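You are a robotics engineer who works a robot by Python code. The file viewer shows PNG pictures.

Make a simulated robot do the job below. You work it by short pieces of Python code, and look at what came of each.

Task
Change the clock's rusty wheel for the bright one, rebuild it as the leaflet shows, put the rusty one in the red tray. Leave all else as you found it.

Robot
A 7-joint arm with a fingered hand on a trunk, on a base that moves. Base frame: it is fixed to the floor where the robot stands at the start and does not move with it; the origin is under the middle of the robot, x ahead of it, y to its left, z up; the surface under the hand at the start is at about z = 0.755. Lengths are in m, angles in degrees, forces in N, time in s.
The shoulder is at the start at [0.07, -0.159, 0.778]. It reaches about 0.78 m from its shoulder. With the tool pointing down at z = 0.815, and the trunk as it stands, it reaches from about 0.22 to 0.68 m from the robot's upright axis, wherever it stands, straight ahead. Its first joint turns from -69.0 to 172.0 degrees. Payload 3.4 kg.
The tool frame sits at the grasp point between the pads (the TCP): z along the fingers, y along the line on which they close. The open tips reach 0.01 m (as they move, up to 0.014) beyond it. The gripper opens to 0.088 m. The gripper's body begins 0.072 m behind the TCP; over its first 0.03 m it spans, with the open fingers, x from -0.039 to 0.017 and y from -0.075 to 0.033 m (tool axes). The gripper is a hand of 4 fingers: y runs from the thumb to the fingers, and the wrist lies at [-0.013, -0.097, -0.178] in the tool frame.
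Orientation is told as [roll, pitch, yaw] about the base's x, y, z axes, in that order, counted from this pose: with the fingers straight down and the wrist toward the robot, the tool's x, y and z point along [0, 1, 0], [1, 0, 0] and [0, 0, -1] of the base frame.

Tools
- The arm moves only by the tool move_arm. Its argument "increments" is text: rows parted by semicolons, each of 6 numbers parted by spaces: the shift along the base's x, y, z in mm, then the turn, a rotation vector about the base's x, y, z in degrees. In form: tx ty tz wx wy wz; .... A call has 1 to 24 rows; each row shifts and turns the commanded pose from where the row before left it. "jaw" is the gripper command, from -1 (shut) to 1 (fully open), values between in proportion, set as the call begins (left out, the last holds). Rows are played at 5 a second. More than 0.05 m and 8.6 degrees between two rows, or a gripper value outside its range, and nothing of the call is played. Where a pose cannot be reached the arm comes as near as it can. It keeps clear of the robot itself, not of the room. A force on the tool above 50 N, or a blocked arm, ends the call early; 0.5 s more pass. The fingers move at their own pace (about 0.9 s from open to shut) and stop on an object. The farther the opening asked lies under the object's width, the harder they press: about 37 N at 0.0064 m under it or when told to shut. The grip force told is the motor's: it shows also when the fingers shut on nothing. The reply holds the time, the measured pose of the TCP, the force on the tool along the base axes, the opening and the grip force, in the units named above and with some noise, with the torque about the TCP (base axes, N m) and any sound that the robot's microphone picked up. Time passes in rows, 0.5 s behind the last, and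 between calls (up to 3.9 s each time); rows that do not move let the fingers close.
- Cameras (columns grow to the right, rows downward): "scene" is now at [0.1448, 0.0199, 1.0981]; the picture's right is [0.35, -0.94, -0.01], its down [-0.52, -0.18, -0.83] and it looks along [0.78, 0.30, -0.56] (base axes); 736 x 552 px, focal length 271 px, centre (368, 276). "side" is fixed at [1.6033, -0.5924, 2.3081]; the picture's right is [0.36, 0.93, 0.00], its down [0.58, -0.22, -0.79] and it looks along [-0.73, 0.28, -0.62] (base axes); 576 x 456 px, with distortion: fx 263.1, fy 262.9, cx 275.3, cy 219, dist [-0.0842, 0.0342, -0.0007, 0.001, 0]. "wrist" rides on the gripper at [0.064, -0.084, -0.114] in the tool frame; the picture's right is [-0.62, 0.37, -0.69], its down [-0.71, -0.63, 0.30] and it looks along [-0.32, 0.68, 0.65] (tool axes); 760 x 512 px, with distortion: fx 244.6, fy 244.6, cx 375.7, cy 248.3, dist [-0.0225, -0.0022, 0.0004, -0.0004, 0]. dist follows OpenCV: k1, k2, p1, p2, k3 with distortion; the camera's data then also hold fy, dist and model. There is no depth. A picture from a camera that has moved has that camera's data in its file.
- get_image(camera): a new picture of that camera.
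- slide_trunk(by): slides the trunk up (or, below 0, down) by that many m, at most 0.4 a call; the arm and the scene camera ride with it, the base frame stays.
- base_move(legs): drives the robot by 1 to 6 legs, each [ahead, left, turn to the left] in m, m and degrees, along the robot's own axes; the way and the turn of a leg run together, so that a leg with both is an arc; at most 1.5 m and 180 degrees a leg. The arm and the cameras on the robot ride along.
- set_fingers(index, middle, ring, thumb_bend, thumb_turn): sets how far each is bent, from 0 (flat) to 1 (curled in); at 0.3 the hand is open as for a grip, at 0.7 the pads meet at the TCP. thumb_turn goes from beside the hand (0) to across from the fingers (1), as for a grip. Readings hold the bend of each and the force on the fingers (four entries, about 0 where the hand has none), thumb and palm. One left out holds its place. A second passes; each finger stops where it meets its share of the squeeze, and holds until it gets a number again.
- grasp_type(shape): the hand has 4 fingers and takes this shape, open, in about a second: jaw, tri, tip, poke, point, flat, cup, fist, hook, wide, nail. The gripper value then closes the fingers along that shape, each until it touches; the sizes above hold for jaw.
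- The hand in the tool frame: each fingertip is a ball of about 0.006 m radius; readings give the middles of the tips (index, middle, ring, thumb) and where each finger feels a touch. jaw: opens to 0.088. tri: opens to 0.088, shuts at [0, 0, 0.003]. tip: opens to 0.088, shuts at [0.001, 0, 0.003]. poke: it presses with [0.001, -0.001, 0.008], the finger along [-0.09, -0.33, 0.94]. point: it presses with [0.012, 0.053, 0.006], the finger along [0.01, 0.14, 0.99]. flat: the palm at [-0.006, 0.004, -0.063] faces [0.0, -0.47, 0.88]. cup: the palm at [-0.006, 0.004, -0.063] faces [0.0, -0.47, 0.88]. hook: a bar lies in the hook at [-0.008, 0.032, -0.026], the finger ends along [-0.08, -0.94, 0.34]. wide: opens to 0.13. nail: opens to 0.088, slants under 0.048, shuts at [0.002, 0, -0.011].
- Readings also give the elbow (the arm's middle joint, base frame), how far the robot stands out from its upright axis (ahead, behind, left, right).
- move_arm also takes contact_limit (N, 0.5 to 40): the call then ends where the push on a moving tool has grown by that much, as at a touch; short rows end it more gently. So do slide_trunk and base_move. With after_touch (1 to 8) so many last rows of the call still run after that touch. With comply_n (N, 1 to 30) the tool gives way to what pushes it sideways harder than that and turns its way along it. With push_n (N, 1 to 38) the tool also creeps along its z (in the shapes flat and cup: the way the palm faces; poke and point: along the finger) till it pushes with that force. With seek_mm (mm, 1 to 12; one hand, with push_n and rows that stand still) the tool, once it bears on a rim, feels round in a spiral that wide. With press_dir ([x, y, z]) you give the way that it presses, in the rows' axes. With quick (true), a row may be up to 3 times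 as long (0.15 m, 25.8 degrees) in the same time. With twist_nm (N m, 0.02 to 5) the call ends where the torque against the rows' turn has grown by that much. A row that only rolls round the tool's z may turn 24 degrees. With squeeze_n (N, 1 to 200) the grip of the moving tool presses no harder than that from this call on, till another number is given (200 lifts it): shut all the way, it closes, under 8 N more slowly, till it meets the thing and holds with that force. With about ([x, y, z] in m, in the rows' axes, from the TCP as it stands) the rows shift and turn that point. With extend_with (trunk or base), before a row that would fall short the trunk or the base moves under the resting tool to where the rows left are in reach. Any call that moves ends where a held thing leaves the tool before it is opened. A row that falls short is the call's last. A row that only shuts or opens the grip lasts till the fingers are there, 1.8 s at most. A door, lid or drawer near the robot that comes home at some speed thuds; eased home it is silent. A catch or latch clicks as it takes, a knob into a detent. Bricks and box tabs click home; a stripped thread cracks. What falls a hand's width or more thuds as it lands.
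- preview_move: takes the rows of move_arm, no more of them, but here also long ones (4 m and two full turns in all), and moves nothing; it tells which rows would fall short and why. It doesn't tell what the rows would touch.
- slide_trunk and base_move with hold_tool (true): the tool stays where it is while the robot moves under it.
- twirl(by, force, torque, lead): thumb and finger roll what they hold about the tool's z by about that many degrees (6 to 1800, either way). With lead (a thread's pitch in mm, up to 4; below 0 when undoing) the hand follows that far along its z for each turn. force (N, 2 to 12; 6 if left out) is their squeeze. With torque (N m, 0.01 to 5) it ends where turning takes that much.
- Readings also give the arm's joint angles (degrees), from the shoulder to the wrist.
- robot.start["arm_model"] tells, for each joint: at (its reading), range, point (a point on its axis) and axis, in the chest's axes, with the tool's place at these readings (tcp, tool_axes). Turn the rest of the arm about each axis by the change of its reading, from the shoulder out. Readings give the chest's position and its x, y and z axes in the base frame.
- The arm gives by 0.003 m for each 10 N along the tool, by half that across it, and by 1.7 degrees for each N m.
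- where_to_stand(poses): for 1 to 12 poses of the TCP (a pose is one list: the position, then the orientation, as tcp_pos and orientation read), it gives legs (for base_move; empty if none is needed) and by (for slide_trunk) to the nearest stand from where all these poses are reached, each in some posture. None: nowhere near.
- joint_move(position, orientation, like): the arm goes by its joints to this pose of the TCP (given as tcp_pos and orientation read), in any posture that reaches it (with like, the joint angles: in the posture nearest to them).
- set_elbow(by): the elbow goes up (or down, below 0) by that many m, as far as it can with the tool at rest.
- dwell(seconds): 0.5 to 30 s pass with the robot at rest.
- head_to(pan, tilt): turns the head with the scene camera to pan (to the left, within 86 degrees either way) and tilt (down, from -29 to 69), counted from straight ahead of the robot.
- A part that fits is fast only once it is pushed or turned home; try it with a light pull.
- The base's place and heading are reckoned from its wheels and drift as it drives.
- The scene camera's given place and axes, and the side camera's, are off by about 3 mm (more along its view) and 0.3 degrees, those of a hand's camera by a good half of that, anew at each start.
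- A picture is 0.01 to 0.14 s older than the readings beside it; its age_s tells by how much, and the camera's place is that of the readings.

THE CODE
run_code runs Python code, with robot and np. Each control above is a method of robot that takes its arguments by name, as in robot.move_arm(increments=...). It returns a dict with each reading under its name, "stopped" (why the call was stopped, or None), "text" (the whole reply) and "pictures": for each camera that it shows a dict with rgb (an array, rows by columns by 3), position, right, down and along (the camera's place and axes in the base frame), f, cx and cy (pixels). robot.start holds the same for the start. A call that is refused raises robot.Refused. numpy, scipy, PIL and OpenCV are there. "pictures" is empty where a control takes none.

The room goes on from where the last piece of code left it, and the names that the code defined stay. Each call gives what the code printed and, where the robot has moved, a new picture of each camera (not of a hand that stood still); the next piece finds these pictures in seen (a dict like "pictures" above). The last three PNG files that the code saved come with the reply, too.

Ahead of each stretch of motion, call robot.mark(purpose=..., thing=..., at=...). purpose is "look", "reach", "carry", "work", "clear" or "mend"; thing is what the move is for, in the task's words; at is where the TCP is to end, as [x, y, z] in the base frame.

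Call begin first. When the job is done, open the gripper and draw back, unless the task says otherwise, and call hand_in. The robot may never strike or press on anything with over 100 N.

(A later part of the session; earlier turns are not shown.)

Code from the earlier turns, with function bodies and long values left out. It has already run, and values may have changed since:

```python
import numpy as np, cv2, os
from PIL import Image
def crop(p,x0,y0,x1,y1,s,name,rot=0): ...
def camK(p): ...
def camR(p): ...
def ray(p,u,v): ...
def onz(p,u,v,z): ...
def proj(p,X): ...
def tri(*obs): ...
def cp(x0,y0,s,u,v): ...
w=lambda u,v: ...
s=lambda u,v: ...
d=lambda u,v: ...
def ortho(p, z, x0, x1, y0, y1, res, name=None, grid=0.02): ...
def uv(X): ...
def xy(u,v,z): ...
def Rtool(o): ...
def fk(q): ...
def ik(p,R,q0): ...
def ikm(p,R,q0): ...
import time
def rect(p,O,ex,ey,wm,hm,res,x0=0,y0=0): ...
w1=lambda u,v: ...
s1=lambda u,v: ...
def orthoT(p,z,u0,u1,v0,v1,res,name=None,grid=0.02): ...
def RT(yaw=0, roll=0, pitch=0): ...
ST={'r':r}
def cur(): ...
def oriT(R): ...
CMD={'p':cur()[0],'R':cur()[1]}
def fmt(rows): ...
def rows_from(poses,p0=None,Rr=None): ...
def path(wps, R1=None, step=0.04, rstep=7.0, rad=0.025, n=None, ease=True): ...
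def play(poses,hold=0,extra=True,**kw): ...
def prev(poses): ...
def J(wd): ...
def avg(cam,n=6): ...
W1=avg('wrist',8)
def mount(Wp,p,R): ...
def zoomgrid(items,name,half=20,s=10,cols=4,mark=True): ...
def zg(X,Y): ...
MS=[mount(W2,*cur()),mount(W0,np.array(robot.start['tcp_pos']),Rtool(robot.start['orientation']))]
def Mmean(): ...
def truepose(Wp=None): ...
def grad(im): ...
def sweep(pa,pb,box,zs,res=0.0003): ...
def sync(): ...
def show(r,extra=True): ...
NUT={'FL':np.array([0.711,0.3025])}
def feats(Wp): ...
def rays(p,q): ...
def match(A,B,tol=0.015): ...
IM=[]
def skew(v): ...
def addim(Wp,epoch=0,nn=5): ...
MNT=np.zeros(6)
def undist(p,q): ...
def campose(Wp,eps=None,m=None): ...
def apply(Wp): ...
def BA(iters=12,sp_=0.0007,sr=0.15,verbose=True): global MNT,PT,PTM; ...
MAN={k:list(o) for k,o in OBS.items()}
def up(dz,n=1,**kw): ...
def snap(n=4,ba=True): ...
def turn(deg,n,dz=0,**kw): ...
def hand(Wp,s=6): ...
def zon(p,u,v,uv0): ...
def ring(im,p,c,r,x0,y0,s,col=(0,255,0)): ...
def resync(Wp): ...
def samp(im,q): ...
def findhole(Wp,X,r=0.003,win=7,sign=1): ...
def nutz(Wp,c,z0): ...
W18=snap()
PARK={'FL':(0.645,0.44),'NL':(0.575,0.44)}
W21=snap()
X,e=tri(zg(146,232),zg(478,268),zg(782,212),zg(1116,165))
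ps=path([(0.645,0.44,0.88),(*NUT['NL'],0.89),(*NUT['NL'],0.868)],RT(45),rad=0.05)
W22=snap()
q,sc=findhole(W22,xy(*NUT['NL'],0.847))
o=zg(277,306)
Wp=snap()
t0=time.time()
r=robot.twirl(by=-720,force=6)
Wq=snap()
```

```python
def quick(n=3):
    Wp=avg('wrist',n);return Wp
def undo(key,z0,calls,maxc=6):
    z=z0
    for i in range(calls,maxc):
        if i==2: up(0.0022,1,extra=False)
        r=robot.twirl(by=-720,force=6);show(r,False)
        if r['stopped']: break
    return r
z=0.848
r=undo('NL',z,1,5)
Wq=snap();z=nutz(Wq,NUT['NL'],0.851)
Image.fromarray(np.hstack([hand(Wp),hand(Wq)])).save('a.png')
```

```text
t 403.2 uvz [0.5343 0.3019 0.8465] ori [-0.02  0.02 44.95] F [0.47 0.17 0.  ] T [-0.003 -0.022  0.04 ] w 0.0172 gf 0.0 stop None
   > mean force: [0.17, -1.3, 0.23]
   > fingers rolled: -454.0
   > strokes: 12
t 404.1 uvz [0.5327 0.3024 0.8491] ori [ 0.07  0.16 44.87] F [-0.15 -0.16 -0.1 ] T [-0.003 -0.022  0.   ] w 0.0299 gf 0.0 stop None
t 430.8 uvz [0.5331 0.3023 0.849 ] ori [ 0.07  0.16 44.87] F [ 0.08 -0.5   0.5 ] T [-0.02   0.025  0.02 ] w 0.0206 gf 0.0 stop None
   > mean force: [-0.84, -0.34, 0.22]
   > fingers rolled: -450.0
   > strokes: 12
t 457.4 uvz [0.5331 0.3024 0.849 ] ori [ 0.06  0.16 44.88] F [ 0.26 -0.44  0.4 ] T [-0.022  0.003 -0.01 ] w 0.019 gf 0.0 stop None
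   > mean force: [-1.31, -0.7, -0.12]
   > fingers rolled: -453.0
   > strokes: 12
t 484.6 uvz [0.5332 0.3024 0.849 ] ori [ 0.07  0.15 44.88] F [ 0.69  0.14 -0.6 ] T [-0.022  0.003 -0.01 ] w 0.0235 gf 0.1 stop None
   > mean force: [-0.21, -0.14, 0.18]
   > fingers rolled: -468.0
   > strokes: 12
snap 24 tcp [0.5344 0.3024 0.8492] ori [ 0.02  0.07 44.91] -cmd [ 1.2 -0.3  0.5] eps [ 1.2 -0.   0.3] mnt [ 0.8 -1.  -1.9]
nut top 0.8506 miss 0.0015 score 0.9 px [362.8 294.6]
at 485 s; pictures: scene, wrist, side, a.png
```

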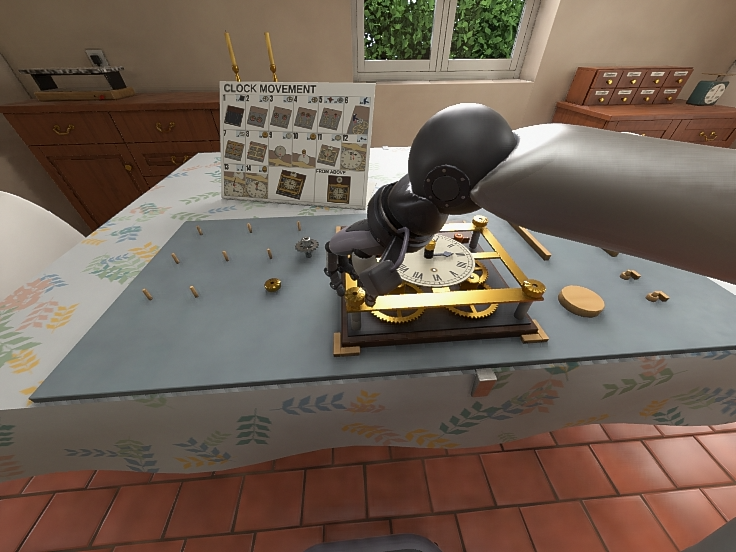

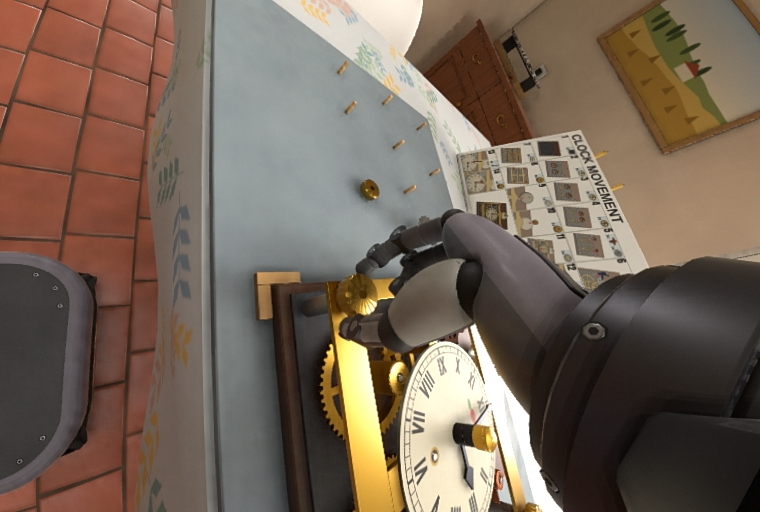

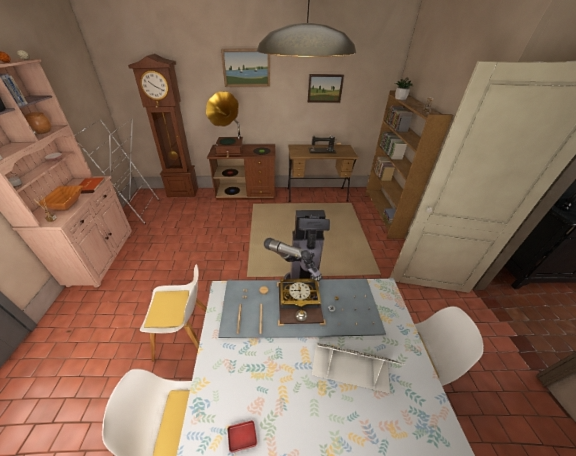

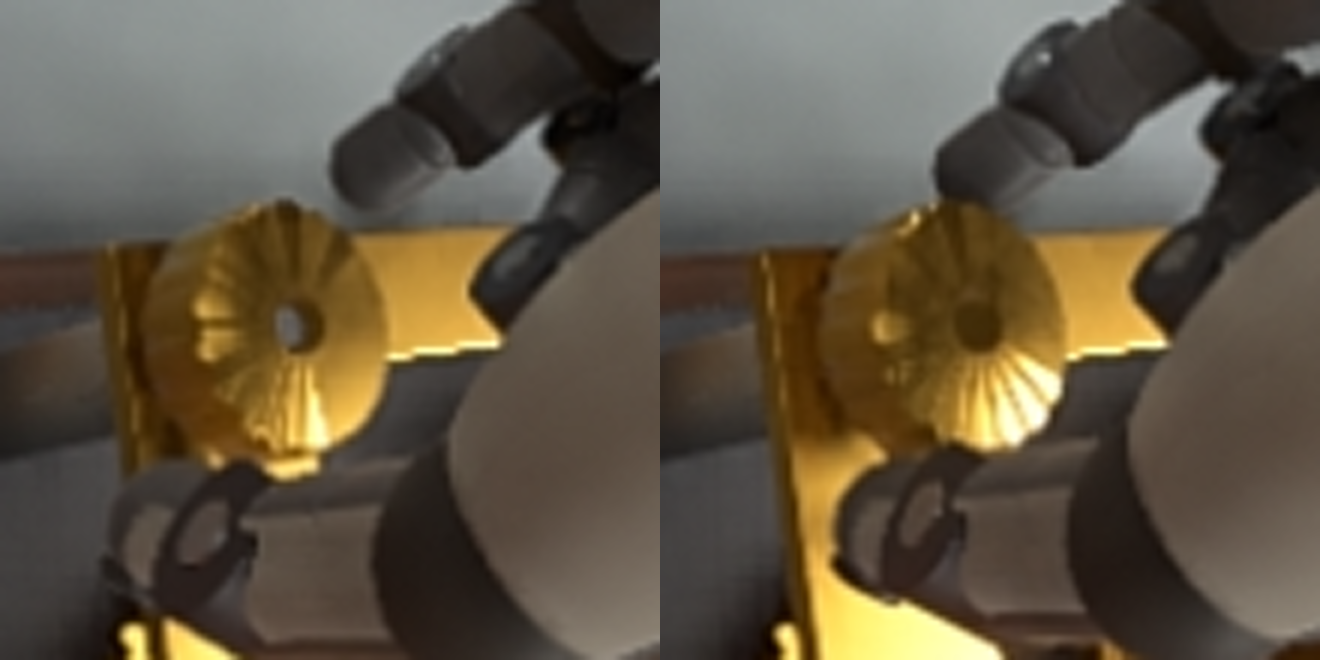

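```python
MAN['nutNL'].append((Wp,)+cp(310,240,6,299,326))
zt=PTM['nutFL'][2];print('FL',uv(PTM['nutFL']))
for o in MAN['nutNL']: print(uv(onz(*o,zt)))
c=uv(onz(*MAN['nutNL'][1],zt))[:2]
nutz(Wq,c,0.851)
print('FL end',nutz(W18,uv(PTM['nutFL'])[:2],0.852))
for Wp_ in IM: print(Wp_['id'],np.round(uv(Wp_['eps'][:3])*1000,1),np.round(np.degrees(uv(Wp_['eps'][3:])),2),np.round(oriT(Wp_['Rt'])[2]))
print(MNT[:3]*1000,np.degrees(MNT[3:]),Mmean()[0],len(MS))
```

```text
FL [0.7117 0.3023 0.8468]
[0.5324 0.3023 0.8468]
[0.5327 0.3021 0.8468]
nut top 0.8512 miss 0.0009 score 0.9 px [362.7 294.7]
nut top 0.852 miss 0.0005 score 0.99 px [364.4 290.9]
FL end 0.852
0 [1.2 0.  1.3] [-0.05  0.23  0.09] 1.0
1 [ 0.6  0.1 -1.3] [0.03 0.06 0.06] 0.0
2 [-0.1 -0.4 -0. ] [ 0.06 -0.14  0.04] 0.0
3 [0.3 0.1 0.7] [ 0.01 -0.06 -0.07] 0.0
4 [-0.2  0.8  0. ] [ 0.03 -0.09 -0.01] 0.0
5 [ 1.1 -0.2  0. ] [ 0.01 -0.04  0.07] 0.0
6 [-0.6  0.9 -0.3] [-0.04 -0.04  0.  ] 0.0
7 [-0.5  0.1 -0.8] [-0.04 -0.07 -0.01] 0.0
8 [ 0.  -0.4  0.2] [ 0.04  0.01 -0.08] 30.0
9 [-1.  -0.7 -0.4] [-0.02 -0.05 -0.13] 75.0
10 [-0.5  0.6  0.7] [0.01 0.04 0.01] 75.0
11 [-0.6  0.1  0.6] [-0.01 -0.05  0.13] 75.0
12 [-0.1 -0.5 -0.1] [-0.04  0.13  0.05] 76.0
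13 [ 0.3 -0.7  0.1] [-0.04 -0.01 -0.01] 74.0
14 [-0.4  0.1 -0.4] [-0.03 -0.02  0.06] 75.0
15 [0.7 0.4 0. ] [0.01 0.02 0.04] 75.0
16 [-0.8 -0.3  0.4] [ 0.02  0.02 -0.03] 76.0
17 [-0.8 -0.3 -0.4] [-0.04 -0.05  0.  ] 75.0
18 [-0.7 -0.3 -0.3] [-0.05 -0.06  0.  ] 75.0
19 [ 0.3  0.2 -0.6] [-0.04 -0.09  0.01] 75.0
20 [-0.   0.4  0.8] [ 0.08 -0.01 -0.13] 45.0
21 [-0.1 -0.6 -1.1] [ 0.04  0.04 -0.03] 45.0
22 [0.4 0.3 0.5] [-0.01  0.08 -0.06] 45.0
23 [0.4 0.3 0. ] [-0.02  0.08 -0.05] 45.0
24 [ 1.2 -0.   0.3] [ 0.03 -0.09  0.03] 45.0
[ 0.7976 -1.0476 -1.9177] [-0.0024  0.0006  0.1596] [ 0.0647 -0.0837 -0.114 ] 45
at 485 s; pictures: none, as the robot has not moved
```

```python
r=robot.twirl(by=-540,force=6);show(r,False)
Wq=snap();c=uv(onz(*MAN['nutNL'][1],PTM['nutFL'][2]))[:2];z=nutz(Wq,c,0.852)
Image.fromarray(np.hstack([hand(Wp),hand(Wq)])).save('a.png')
```

```text
t 511.3 uvz [0.5332 0.3024 0.849 ] ori [ 0.06  0.15 44.88] F [-0.29  0.21 -0.2 ] T [-0.016  0.015  0.02 ] w 0.0196 gf 0.0 stop None
   > mean force: [-0.65, -1.54, 0.08]
   > fingers rolled: -480.0
   > strokes: 12
snap 25 tcp [0.5343 0.3024 0.8492] ori [ 0.02  0.07 44.91] -cmd [ 1.1 -0.3  0.5] eps [ 1.  -0.   0.2] mnt [ 0.8 -1.1 -2. ]
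nut top 0.8514 miss 0.0005 score 0.93 px [362.8 293.9]
at 511 s; pictures: scene, wrist, side, a.png
```

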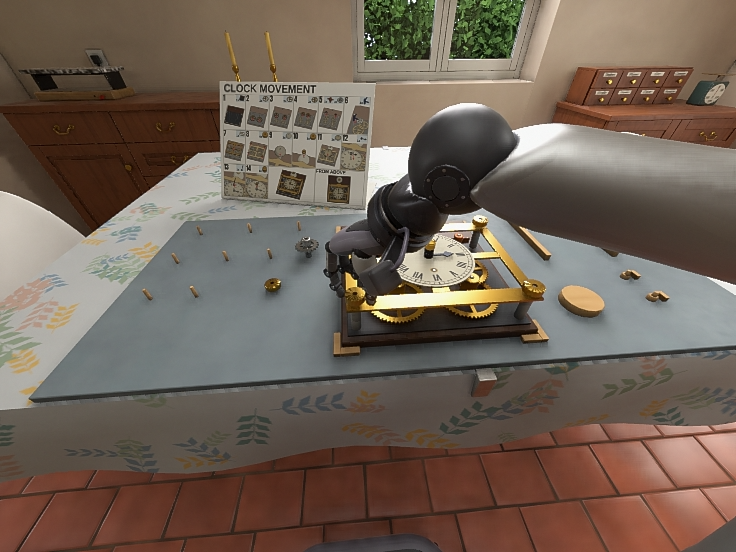

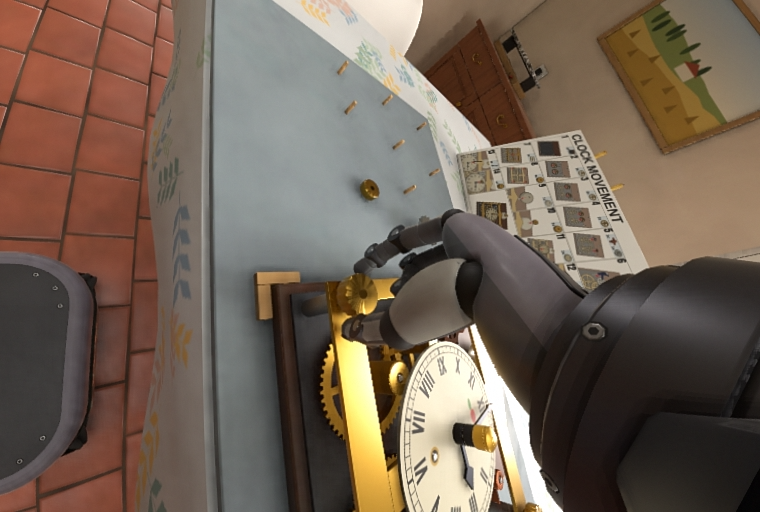

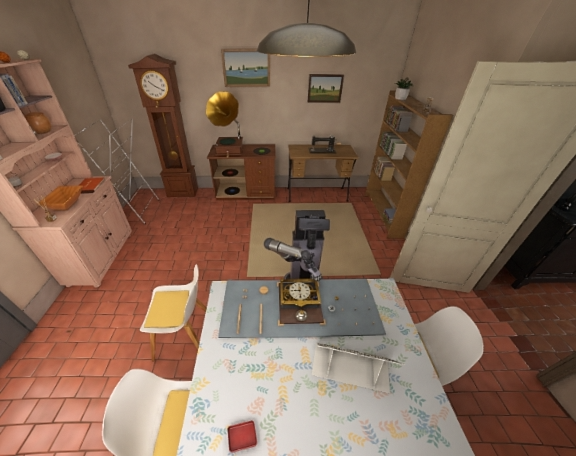

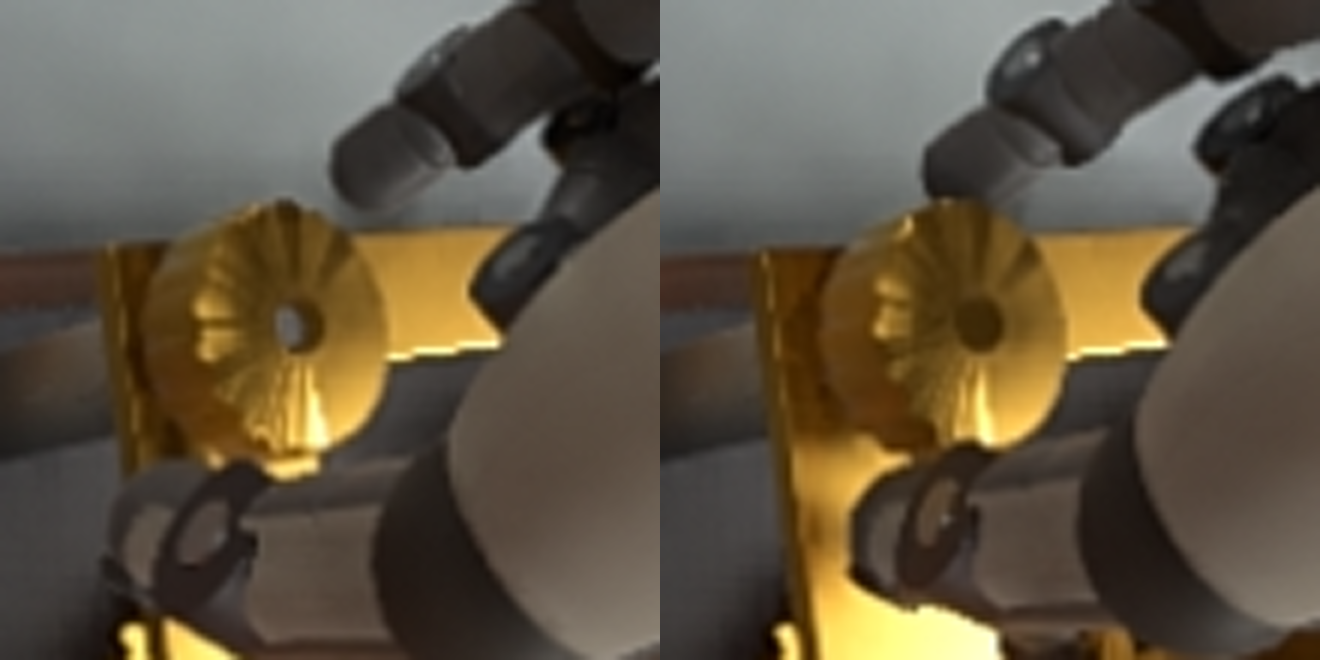

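```python
def still(n=3,**kw): return play([(CMD['p'],CMD['R'])]*n,**kw)
still(3,jaw=-1,squeeze_n=12)
r=up(0.014,6,contact_limit=6)
Wr=snap()
Image.fromarray(np.hstack([hand(Wq),hand(Wr)])).save('a.png')
```

```text
t 513.0 uvz [0.5332 0.3022 0.8489] ori [ 0.07  0.13 44.89] F [-0.2  -0.92 -0.2 ] T [-0.009 -0.003 -0.01 ] w 0.0191 gf 11.5 stop None
   cmd [0.5332 0.3027 0.8487] tips [[0.0004, 0.0134, 0.0031], [-0.0075, -0.003, -0.0469], [-0.0208, -0.0058, -0.0529], [0.0002, -0.0185, 0.0019]] ff [11.0, 0.0, 0.0, 0.0, 11.6, 0.0] q [160.5, 41.5, 60.1, 113.4, -47.6, -58.2, 17.7]
   > mean force: [-0.32, -0.45, 0.18]
   > touch: [[0.0013, 0.0113, 0.0035], -, -, [0.0009, -0.0139, 0.0024]]
t 514.8 uvz [0.5354 0.3026 0.8634] ori [-0.06  0.07 45.02] F [ 0.66  0.24 -0.6 ] T [-0.003 -0.022  0.04 ] w 0.0192 gf 12.2 stop None
   cmd [0.5332 0.3027 0.8627] tips [[0.0004, 0.0134, 0.0031], [-0.0071, -0.002, -0.0499], [-0.0208, -0.0045, -0.0544], [0.0002, -0.0185, 0.0019]] ff [11.2, 0.1, 0.1, 0.0, 11.1, 0.0] q [155.1, 42.8, 68.0, 110.6, -51.0, -63.7, 19.9]
   > touch: [[0.0001, 0.0107, 0.0027], -, -, [0.0012, -0.0137, 0.0018]]
snap 26 tcp [0.5354 0.3023 0.8636] ori [ 0.01  0.06 44.92] -cmd [ 2.2 -0.3  0.9] eps [-0.  -0.3  0.2] mnt [ 0.8 -1.1 -2. ]
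at 515 s; pictures: scene, wrist, side, a.png
```

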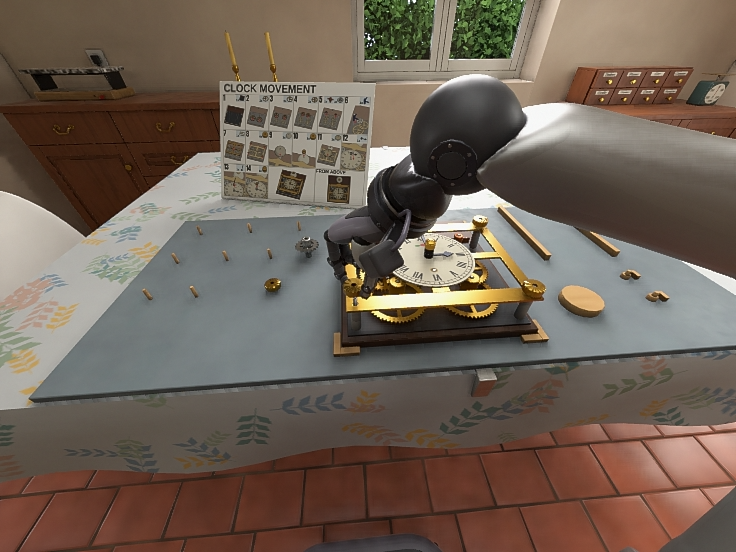

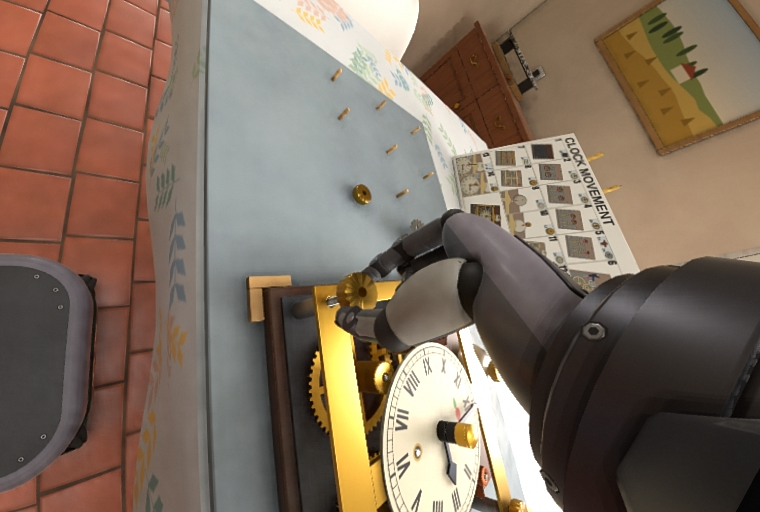

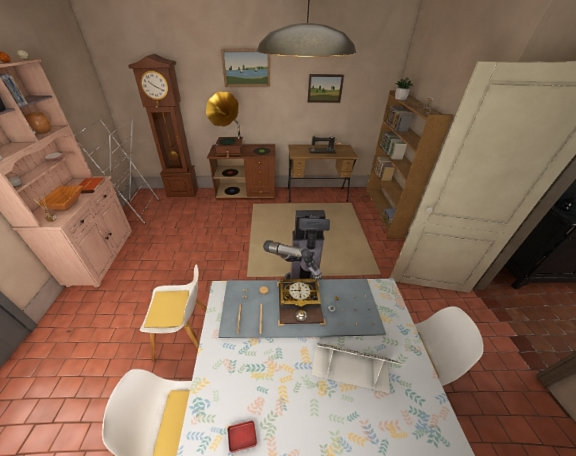

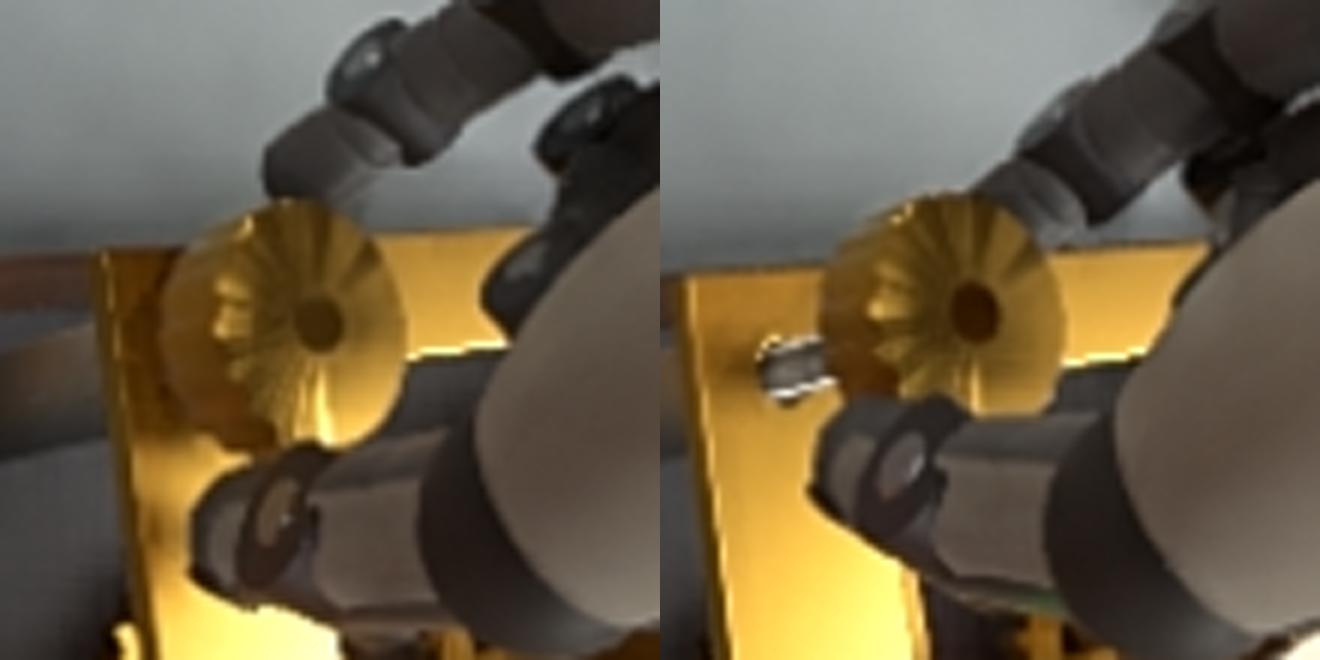

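```python
def park_nut(key,name,start,yaw=45):
    robot.mark(purpose='carry',thing=name,at=list(xy(*PARK[key],0.777)))
    ps=path([(*start,0.885),(*PARK[key],0.875),(*PARK[key],0.785)],RT(yaw),rad=0.04);prev(ps)
    play(ps,extra=False)
    r=play(path([(*PARK[key],0.772)],n=4,ease=False),contact_limit=2,extra=False)
    Wp=snap();PARKW[key]=Wp
    assert r['stopped'] or Wp['tcp'][2]<0.779
    robot.mark(purpose='clear',thing=name,at=list(xy(*PARK[key],0.80)))
    still(2,jaw=J(0.038),extra=False)
PARKW={'FL':W21}
park_nut('NL','near left frame nut',(0.5332,0.3027))
NUT['NR']=np.array([0.534,0.066])
robot.mark(purpose='reach',thing='near right frame nut',at=list(xy(*NUT['NR'],0.846)))
ps=path([(*PARK['NL'],0.90),(0.53,0.18,0.915),(*NUT['NR'],0.90),(*NUT['NR'],0.868)],RT(45),rad=0.06);prev(ps)
play(ps);print(uv(ST['r']['elbow']))
Wp=snap()
zoomgrid([(Wp,*proj(Wp,xy(*NUT['NR'],0.8468))[0])],'a.png',half=30,s=10,cols=1)
```

```text
every row is in reach
fingertips at the last pose, as now bent (base frame): [[0.703, 0.225, 0.782], [0.692, 0.211, 0.834], [0.696, 0.198, 0.84], [0.674, 0.211, 0.783]]
t 516.9 uvz [0.5766 0.4392 0.7868] ori [-0.04  0.04 44.97] F [ 0.85 -0.01 -0.2 ] T [ 0.026 -0.012 -0.06 ] w 0.0182 gf 11.9 stop None
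   > touch: [[0.0013, 0.0115, 0.0029], -, -, [0.0016, -0.0127, 0.0025]]
t 518.4 uvz [0.5762 0.439  0.7773] ori [-0.03  0.04 44.97] F [ 0.17  0.7  -0.8 ] T [0.038 0.014 0.01 ] w 0.0183 gf 12.0 stop stopped in row 4: the force on the tool changed by as much as was asked; the commanded pose now lies on the row's line, as far along as the tool got
   > touch: [[0.0008, 0.0111, 0.004], -, -, [0.0008, -0.0127, 0.0018]]
   > stopped in row 4: the force on the tool changed by as much as was asked; the commanded pose now lies on the row's line, as far along as the tool got
snap 27 tcp [0.5764 0.4399 0.7769] ori [-0.01 -0.   44.91] -cmd [ 0.1  0.9 -0.3] eps [ 0.1  0.9 -0.3] mnt [ 0.8 -1.1 -2. ]
t 520.0 uvz [0.576  0.4405 0.7759] ori [-0.05  0.12 44.97] F [-0.15 -0.48  0.3 ] T [0.   0.   0.02] w 0.0394 gf 0.1 stop None
   > mean force: [-0.22, -0.12, 0.26]
every row is in reach
fingertips at the last pose, as now bent (base frame): [[0.548, -0.107, 0.864], [0.525, -0.127, 0.907], [0.528, -0.14, 0.914], [0.501, -0.129, 0.865]]
t 523.9 uvz [0.5354 0.0675 0.8677] ori [-0.02  0.08 45.01] F [ 0.04 -0.41  0.1 ] T [-0.006 -0.013  0.   ] w 0.0393 gf 0.1 stop None
   cmd [0.534 0.066 0.868] tips [[-0.0004, 0.0256, 0.003], [-0.0081, -0.0028, -0.0403], [-0.0205, -0.0061, -0.0475], [-0.0006, -0.0256, 0.0015]] ff [0.0, 0.1, 0.0, 0.1, 0.0, 0.0] q [151.8, 76.2, 73.2, 103.3, -56.8, -91.5, -7.9]
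[ 0.2777 -0.115   0.8559]
snap 28 tcp [0.5352 0.0669 0.8684] ori [-0.04  0.01 45.05] -cmd [1.2 0.9 0.4] eps [-0.2 -0.7  0.7] mnt [ 0.8 -1.1 -1.9]
at 524 s; pictures: scene, wrist, side, a.png
```

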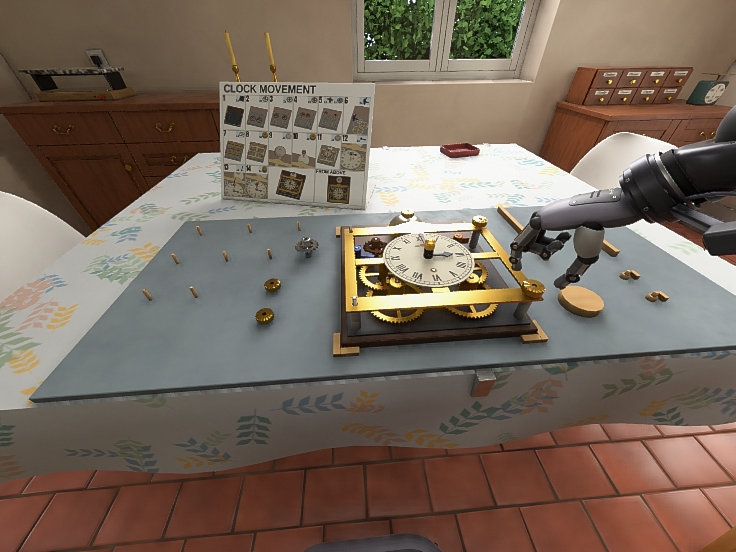

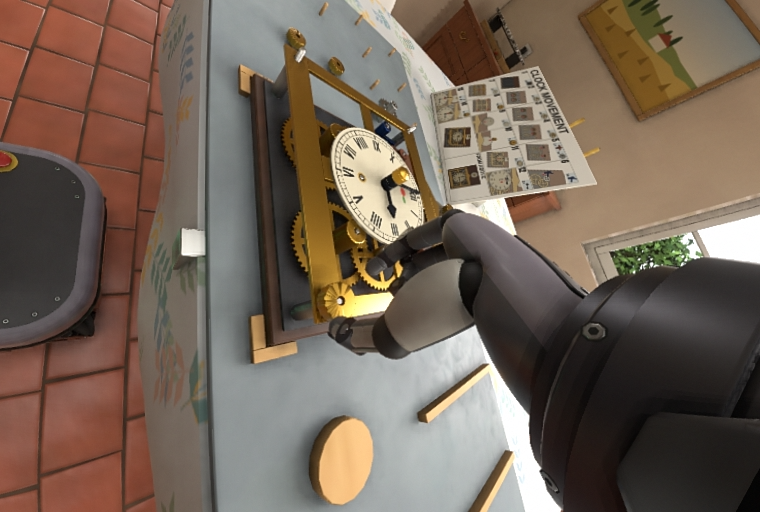

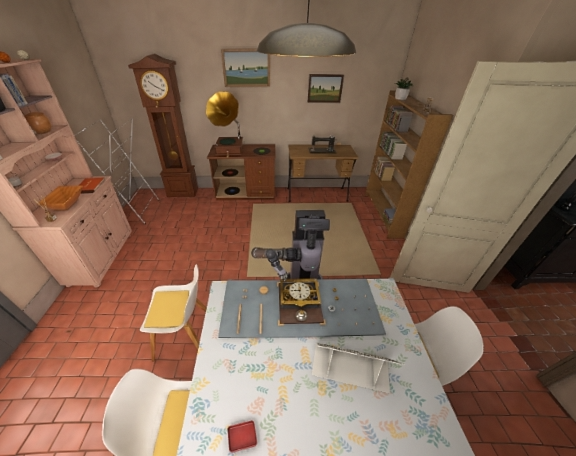

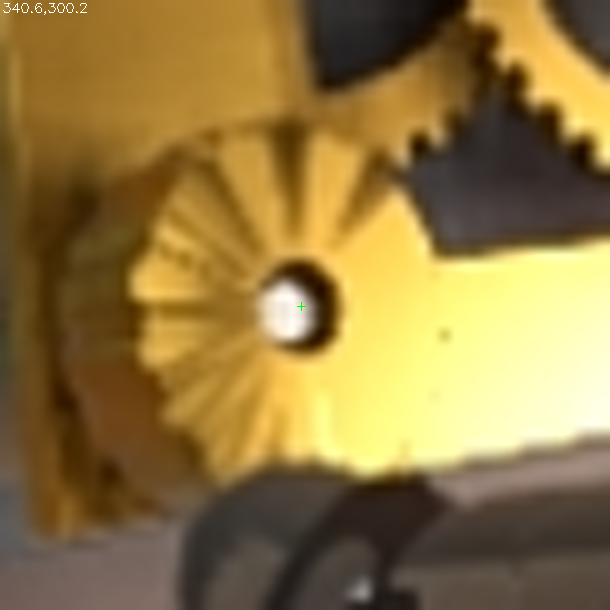

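```python
def goto_nut(key,o,name):
    MAN['nut'+key]=MAN.get('nut'+key,[])+[o]
    NUT[key]=uv(onz(*o,PTM['nutFL'][2]))[:2];off=uv(o[0]['tcp']-CMD['p'])
    print(NUT[key],off)
    play(path([(NUT[key][0]-off[0],NUT[key][1]-off[1],0.8468-off[2])],n=4),contact_limit=3)
    Wp=snap();robot.mark(purpose='work',thing=name,at=list(xy(*NUT[key],0.85)));return Wp
Wp=goto_nut('NR',zg(298,307),'near right frame nut')
tot=0
for i in range(4):
    if i==2: up(0.0022,1,extra=False)
    r=robot.twirl(by=-min(720,1750-tot),force=6);show(r,False);tot-=r['fingers rolled']
    Wq=avg('wrist',3);addim(Wq)
    if r['stopped']: break
BA(iters=8,verbose=False)
for Wx in IM[-5:]: nutz(Wx,NUT['NR'],0.849)
Image.fromarray(np.hstack([hand(Wp),hand(Wq)])).save('a.png')
```

```text
[0.5339 0.066 ] [0.0012 0.0009 0.0004]
t 525.4 uvz [0.5324 0.065  0.8457] ori [-0.01  0.03 45.09] F [1.14 0.09 0.2 ] T [ 0.003 -0.009 -0.01 ] w 0.0393 gf 0.1 stop None
   cmd [0.5327 0.0651 0.8464] tips [[-0.0004, 0.0256, 0.003], [-0.0081, -0.0028, -0.0403], [-0.0205, -0.0061, -0.0475], [-0.0006, -0.0256, 0.0015]] ff [0.0, 0.1, 0.0, 0.1, 0.0, 0.0] q [151.1, 79.6, 72.1, 107.4, -58.4, -89.9, -7.9]
snap 29 tcp [0.5325 0.065  0.846 ] ori [-0.04  0.03 45.01] -cmd [-0.2 -0.1 -0.4] eps [0.2 0.1 0.4] mnt [ 0.8 -1.2 -1.9]
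t 552.4 uvz [0.5325 0.0649 0.8456] ori [-0.    0.04 45.07] F [0.09 0.35 0.4 ] T [-0.022  0.003 -0.03 ] w 0.0216 gf 0.1 stop None
   > mean force: [0.2, -0.35, 0.04]
   > fingers rolled: -466.0
   > strokes: 12
t 578.9 uvz [0.5325 0.0649 0.8456] ori [-0.    0.04 45.07] F [ 0.35 -0.09 -0.4 ] T [0.019 0.007 0.04 ] w 0.024 gf 0.2 stop None
   > mean force: [0.57, 0.37, -0.16]
   > fingers rolled: -454.0
   > strokes: 12
code15:22: RuntimeWarning: invalid value encountered in divide
  t=np.array(B['position'])-A['position'];n=np.cross(t,ra);n/=np.linalg.norm(n,axis=1,keepdims=True)
t 579.6 uvz [0.5322 0.0654 0.8455] ori [-0.09  0.07 45.02] F [-1.71  0.02  0.2 ] T [-0.007  0.019 -0.01 ] w 0.0279 gf 0.1 stop None
t 606.2 uvz [0.5324 0.0655 0.846 ] ori [-0.08  0.07 45.02] F [ 0.48 -0.15 -0.6 ] T [ 0.017 -0.047 -0.02 ] w 0.0243 gf 0.0 stop None
   > mean force: [-0.04, 0.48, -0.05]
   > fingers rolled: -464.0
   > strokes: 12
t 631.0 uvz [0.5329 0.0647 0.8472] ori [-0.08  0.04 44.99] F [ 0.43  0.58 -0.6 ] T [-0.041 -0.004 -0.03 ] w 0.0297 gf 0.1 stop None
   > mean force: [-0.46, -0.26, -0.01]
   > fingers rolled: -368.0
   > strokes: 11
nut top 0.8466 miss 0.0003 score 0.97 px [364.4 291.5]
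nut top 0.8479 miss 0.0004 score 0.99 px [365.7 291.2]
nut top 0.8496 miss 0.0005 score 0.96 px [367.5 290.8]
nut top 0.8508 miss 0.0003 score 0.97 px [367.5 291.2]
nut top 0.8507 miss 0.0005 score 0.99 px [367.5 291.3]
at 631 s; pictures: scene, wrist, side, a.png
```

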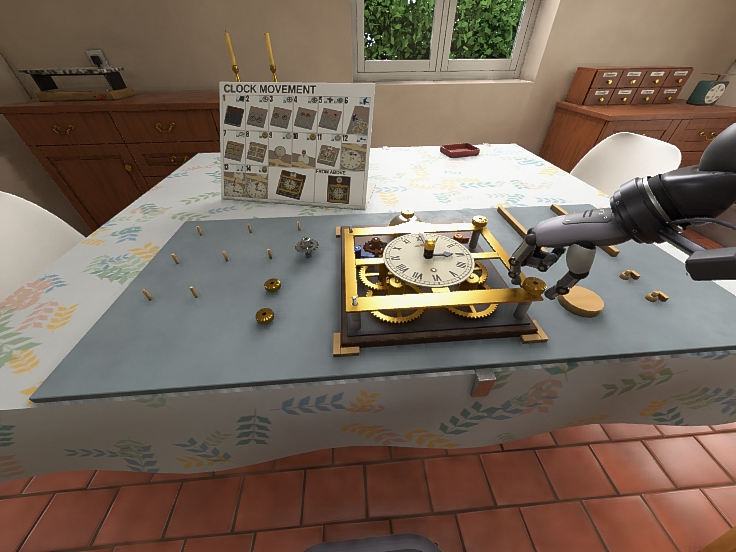

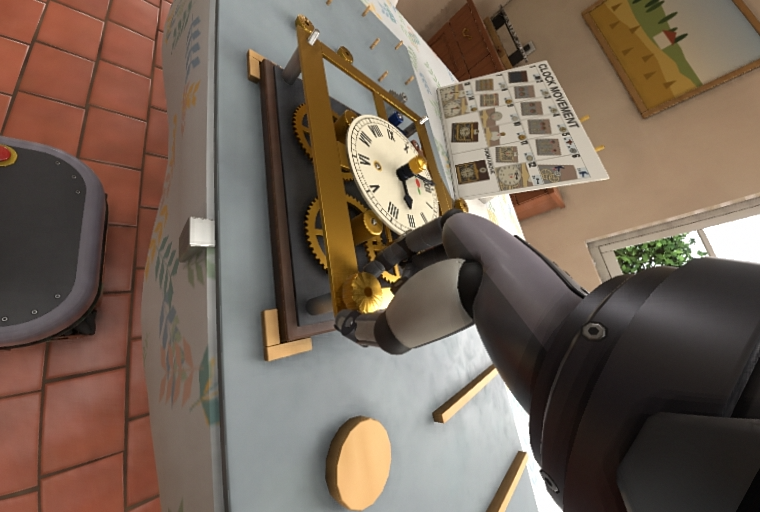

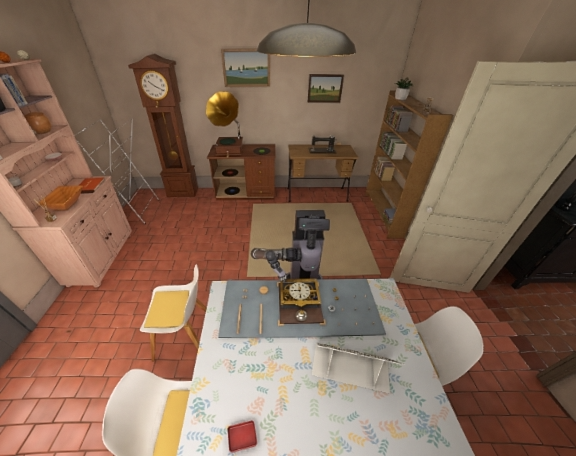

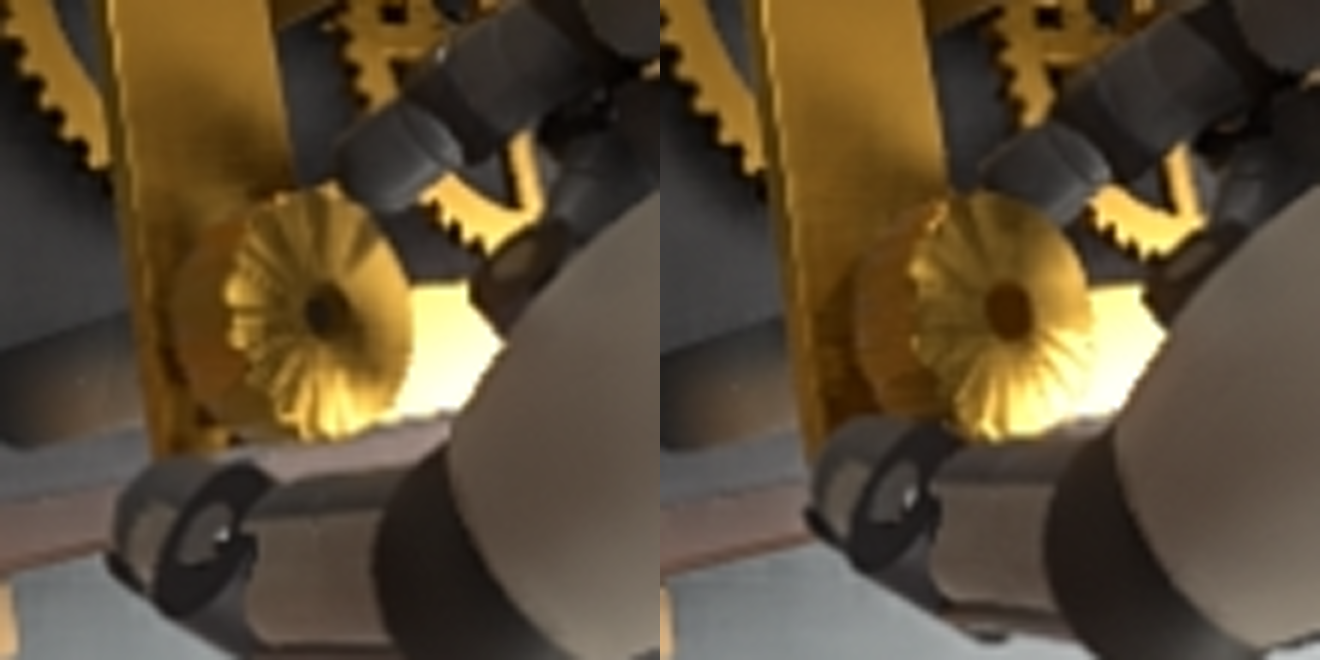

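```python
up(0.0012,1,extra=False)
still(3,jaw=-1,squeeze_n=12)
r=up(0.015,6,contact_limit=6)
Wr=snap();nutz(Wr,NUT['NR'],0.865)
assert not r['stopped'] and r['grip_width']>0.015
PARK['NR']=(0.56,0.51);PARK['FR']=(0.63,0.51)
def park_nut(key,name,wps,yaw=45):
    robot.mark(purpose='carry',thing=name,at=list(xy(*PARK[key],0.777)))
    ps=path(wps+[(*PARK[key],0.885),(*PARK[key],0.785)],RT(yaw),rad=0.05);prev(ps)
    play(ps,extra=False)
    r=play(path([(*PARK[key],0.772)],n=4,ease=False),contact_limit=2,extra=False)
    Wp=snap();PARKW[key]=Wp
    assert r['stopped'] or Wp['tcp'][2]<0.779
    robot.mark(purpose='clear',thing=name,at=list(xy(*PARK[key],0.80)))
    still(2,jaw=J(0.038),extra=False)
park_nut('NR','near right frame nut',[(0.533,0.066,0.905),(0.535,0.30,0.905)])
NUT['FR']=uv(PTM['nutFR'])[:2]
robot.mark(purpose='reach',thing='far right frame nut',at=list(xy(*NUT['FR'],0.846)))
ps=path([(*PARK['NR'],0.89),(0.64,0.28,0.925),(*NUT['FR'],0.915),(*NUT['FR'],0.868)],RT(45),rad=0.06,step=0.045);prev(ps)
play(ps);print(uv(ST['r']['elbow']))
Wp=snap()
zoomgrid([(Wp,*proj(Wp,xy(*NUT['FR'],0.8468))[0])],'a.png',half=30,s=10,cols=1)
```

```text
t 631.6 uvz [0.5324 0.0644 0.8497] ori [-0.02  0.05 44.86] F [ 1.17 -0.    1.4 ] T [ 0.022 -0.003 -0.01 ] w 0.0306 gf 0.0 stop None
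t 633.2 uvz [0.5324 0.0644 0.8499] ori [-0.02  0.03 44.86] F [ 0.37  0.45 -0.3 ] T [-0.013  0.006  0.02 ] w 0.0205 gf 12.0 stop None
   cmd [0.5327 0.0651 0.8498] tips [[0.0001, 0.0159, 0.0031], [-0.0069, -0.0026, -0.047], [-0.0207, -0.0056, -0.0521], [-0.0001, -0.0158, 0.0022]] ff [9.8, 0.0, 0.1, 0.0, 9.9, 0.1] q [151.4, 79.2, 72.2, 106.9, -58.1, -90.2, -7.8]
   > mean force: [-0.12, 0.1, 0.22]
   > touch: [[-0.0002, 0.0115, 0.0029], -, -, [0.0002, -0.0119, 0.0021]]
t 635.0 uvz [0.5315 0.0657 0.8636] ori [ 0.07  0.05 44.93] F [ 0.09  0.35 -0.5 ] T [0.003 0.022 0.01 ] w 0.0204 gf 12.2 stop None
   cmd [0.5327 0.0651 0.8648] tips [[-0.0001, 0.0149, 0.0034], [-0.0071, -0.0025, -0.0498], [-0.0205, -0.0038, -0.0555], [-0.0001, -0.0158, 0.0022]] ff [10.5, 0.0, 0.1, 0.0, 10.4, 0.0] q [152.2, 77.0, 72.7, 104.3, -56.9, -91.5, -7.8]
   > touch: [[-0.0004, 0.0125, 0.0023], -, -, [0.001, -0.0128, 0.001]]
snap 34 tcp [0.5323 0.0657 0.864 ] ori [-0.01  0.05 45.  ] -cmd [-0.4  0.6 -0.8] eps [ 0.8 -0.   0.4] mnt [ 0.8 -1.3 -2. ]
nut top 0.8661 miss 0.0001 score 1.0 px [366.2 291.8]
every row is in reach
fingertips at the last pose, as now bent (base frame): [[0.713, 0.297, 0.782], [0.701, 0.283, 0.835], [0.705, 0.27, 0.84], [0.685, 0.284, 0.783]]
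t 639.9 uvz [0.5599 0.5107 0.7844] ori [-0.02 -0.01 44.99] F [-0.15 -0.16 -0.6 ] T [ 0.013 -0.006 -0.02 ] w 0.0206 gf 12.0 stop None
   > touch: [[0.0004, 0.0115, 0.0034], -, -, [0.0005, -0.012, 0.0016]]
t 641.4 uvz [0.5601 0.5111 0.7759] ori [ 0.03  0.01 45.  ] F [-0.4  -0.36 -0.1 ] T [0.006 0.013 0.01 ] w 0.021 gf 11.8 stop stopped in row 4: the force on the tool changed by as much as was asked; the commanded pose now lies on the row's line, as far along as the tool got
   > touch: [[0.0009, 0.0124, 0.0038], -, -, [0.0002, -0.0113, 0.002]]
   > stopped in row 4: the force on the tool changed by as much as was asked; the commanded pose now lies on the row's line, as far along as the tool got
snap 35 tcp [0.56   0.5114 0.7767] ori [-0.03  0.06 44.97] -cmd [-0.1  0.3  0.8] eps [-0.1  0.3  0.8] mnt [ 0.8 -1.3 -2. ]
t 643.0 uvz [0.5597 0.5096 0.7765] ori [-0.08  0.01 45.  ] F [-0.33 -0.55  0.9 ] T [ 0.025  0.02  -0.02 ] w 0.0397 gf 0.0 stop None
   > mean force: [-0.17, 0.06, 0.16]
   > touch: [[0.0021, 0.0278, 0.0096], -, -, -]
every row is in reach
fingertips at the last pose, as now bent (base frame): [[0.715, -0.17, 0.865], [0.692, -0.189, 0.908], [0.695, -0.203, 0.915], [0.669, -0.192, 0.866]]
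t 647.1 uvz [0.7114 0.0629 0.8672] ori [ 0.07  0.02 44.89] F [-0.67  0.4  -0.2 ] T [ 0.016 -0.015  0.01 ] w 0.039 gf 0.0 stop None
   cmd [0.7127 0.0647 0.868 ] tips [[-0.0003, 0.0254, 0.0028], [-0.0065, -0.0032, -0.0399], [-0.0217, -0.0057, -0.0468], [0.0001, -0.0253, 0.0009]] ff [0.0, 0.0, 0.0, 0.0, 0.0, 0.1] q [130.5, 46.7, 73.5, 57.2, -54.4, -84.7, -30.5]
[ 0.3943 -0.0317  0.9094]
snap 36 tcp [0.7121 0.0627 0.8666] ori [-0.    0.06 45.01] -cmd [-0.6 -2.  -1.4] eps [ 0.7 -0.2 -0.6] mnt [ 0.9 -1.3 -2. ]
at 647 s; pictures: scene, wrist, side, a.png
```

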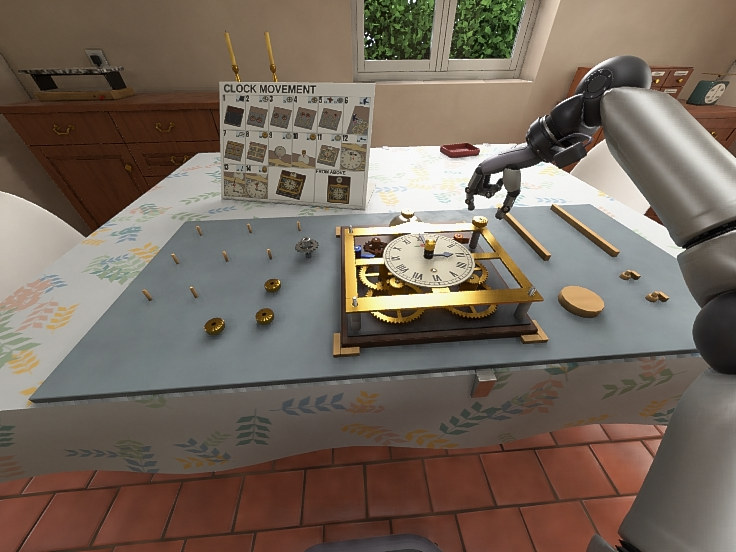

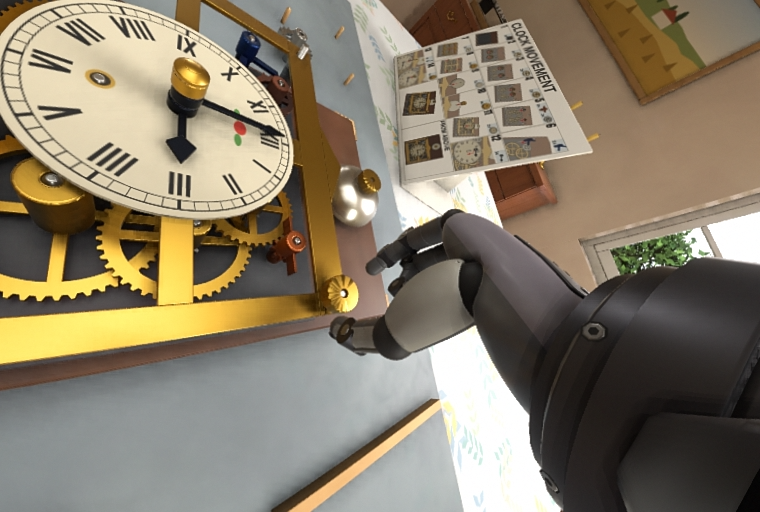

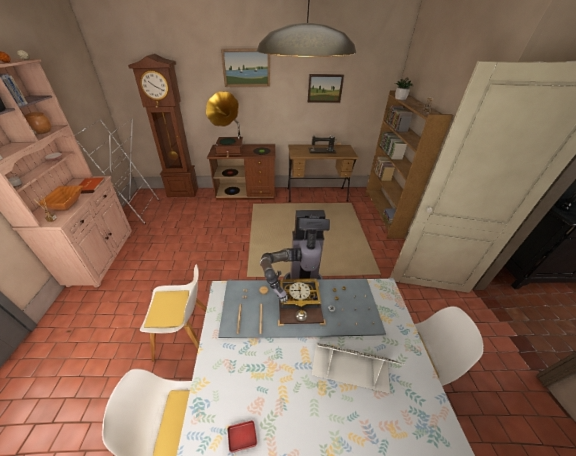

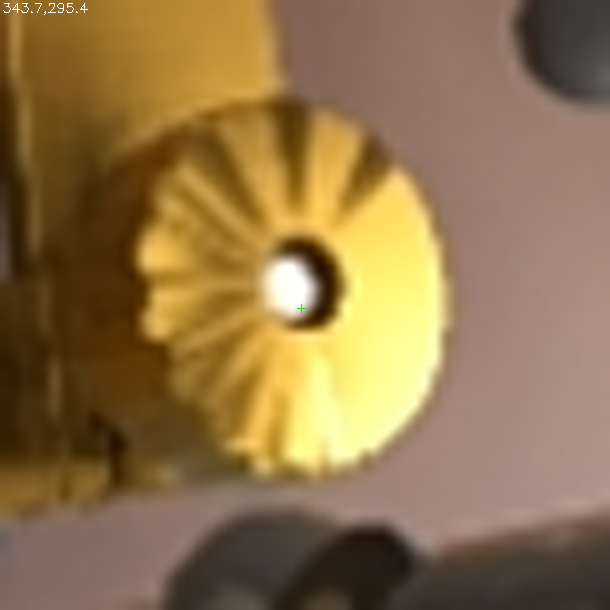

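```python
Wtop=Wp
def goto_nut(key,o,name):
    MAN['nut'+key]=MAN.get('nut'+key,[])+[o]
    NUT[key]=uv(onz(*o,PTM['nutFL'][2]))[:2];off=uv(o[0]['tcp']-CMD['p'])*0.5
    print(NUT[key],off)
    play(path([(NUT[key][0]-off[0],NUT[key][1]-off[1],0.8470-off[2])],n=4),contact_limit=3)
    Wp=snap();robot.mark(purpose='work',thing=name,at=list(xy(*NUT[key],0.85)));return Wp
Wp=goto_nut('FR',zg(301,283),'far right frame nut')
tot=0
for i in range(3):
    if i==2: up(0.003,1,extra=False)
    r=robot.twirl(by=-720,force=6);show(r,False);tot-=r['fingers rolled']
    if r['stopped']: break
Wq=snap();nutz(Wp,NUT['FR'],0.847);z=nutz(Wq,NUT['FR'],0.85)
Image.fromarray(np.hstack([hand(Wp),hand(Wq)])).save('a.png')
crop(Wtop,0,0,320,260,4,'b.png')
```

```text
[0.7132 0.0665] [-0.0003 -0.001  -0.0007]
t 648.5 uvz [0.7131 0.0655 0.8484] ori [-0.03  0.22 44.98] F [-0.64  0.3   0.5 ] T [-0.021 -0.029  0.01 ] w 0.039 gf 0.1 stop None
   cmd [0.7135 0.0674 0.8477] tips [[-0.0003, 0.0254, 0.0028], [-0.0065, -0.0032, -0.0399], [-0.0217, -0.0057, -0.0468], [0.0001, -0.0253, 0.0009]] ff [0.0, 0.1, 0.0, 0.1, 0.1, 0.1] q [129.7, 48.9, 72.6, 61.8, -54.7, -81.6, -29.5]
snap 37 tcp [0.7129 0.0657 0.8477] ori [ 0.01  0.07 45.02] -cmd [-0.6 -1.7  0. ] eps [-0.3  0.2 -0.7] mnt [ 0.8 -1.3 -1.9]
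t 676.5 uvz [0.7128 0.0672 0.8461] ori [-0.03  0.13 44.91] F [ 0.1  -0.28  0.8 ] T [ 0.009  0.003 -0.03 ] w 0.0234 gf 0.0 stop None
   > mean force: [0.59, -0.4, 0.17]
   > fingers rolled: -475.0
   > strokes: 12
t 703.4 uvz [0.7129 0.0672 0.8461] ori [-0.03  0.13 44.91] F [-0.06 -0.13  0.4 ] T [-0.007  0.019 -0.03 ] w 0.0235 gf 0.1 stop None
   > mean force: [-0.68, -0.19, 0.06]
   > fingers rolled: -445.0
   > strokes: 12
t 704.2 uvz [0.7123 0.0662 0.8517] ori [-0.04 -0.01 44.87] F [-0.32 -0.01  1.  ] T [-0.001  0.032  0.   ] w 0.0311 gf 0.0 stop None
t 730.9 uvz [0.7126 0.0664 0.8515] ori [-0.04  0.02 44.89] F [-0.51  0.24  1.  ] T [-0.015 -0.016 -0.03 ] w 0.026 gf 0.1 stop None
   > mean force: [0.15, -0.12, -0.17]
   > fingers rolled: -449.0
   > strokes: 12
snap 38 tcp [0.7124 0.0667 0.851 ] ori [ 0.02  0.04 45.  ] -cmd [-1.1 -0.8  0.3] eps [-0.2  0.3 -0.5] mnt [ 0.8 -1.4 -2. ]
nut top 0.8496 miss 0.0013 score 0.71 px [364.8 293.3]
nut top 0.8516 miss 0.0003 score 1.0 px [364.  293.6]
at 731 s; pictures: scene, wrist, side, a.png, b.png
```

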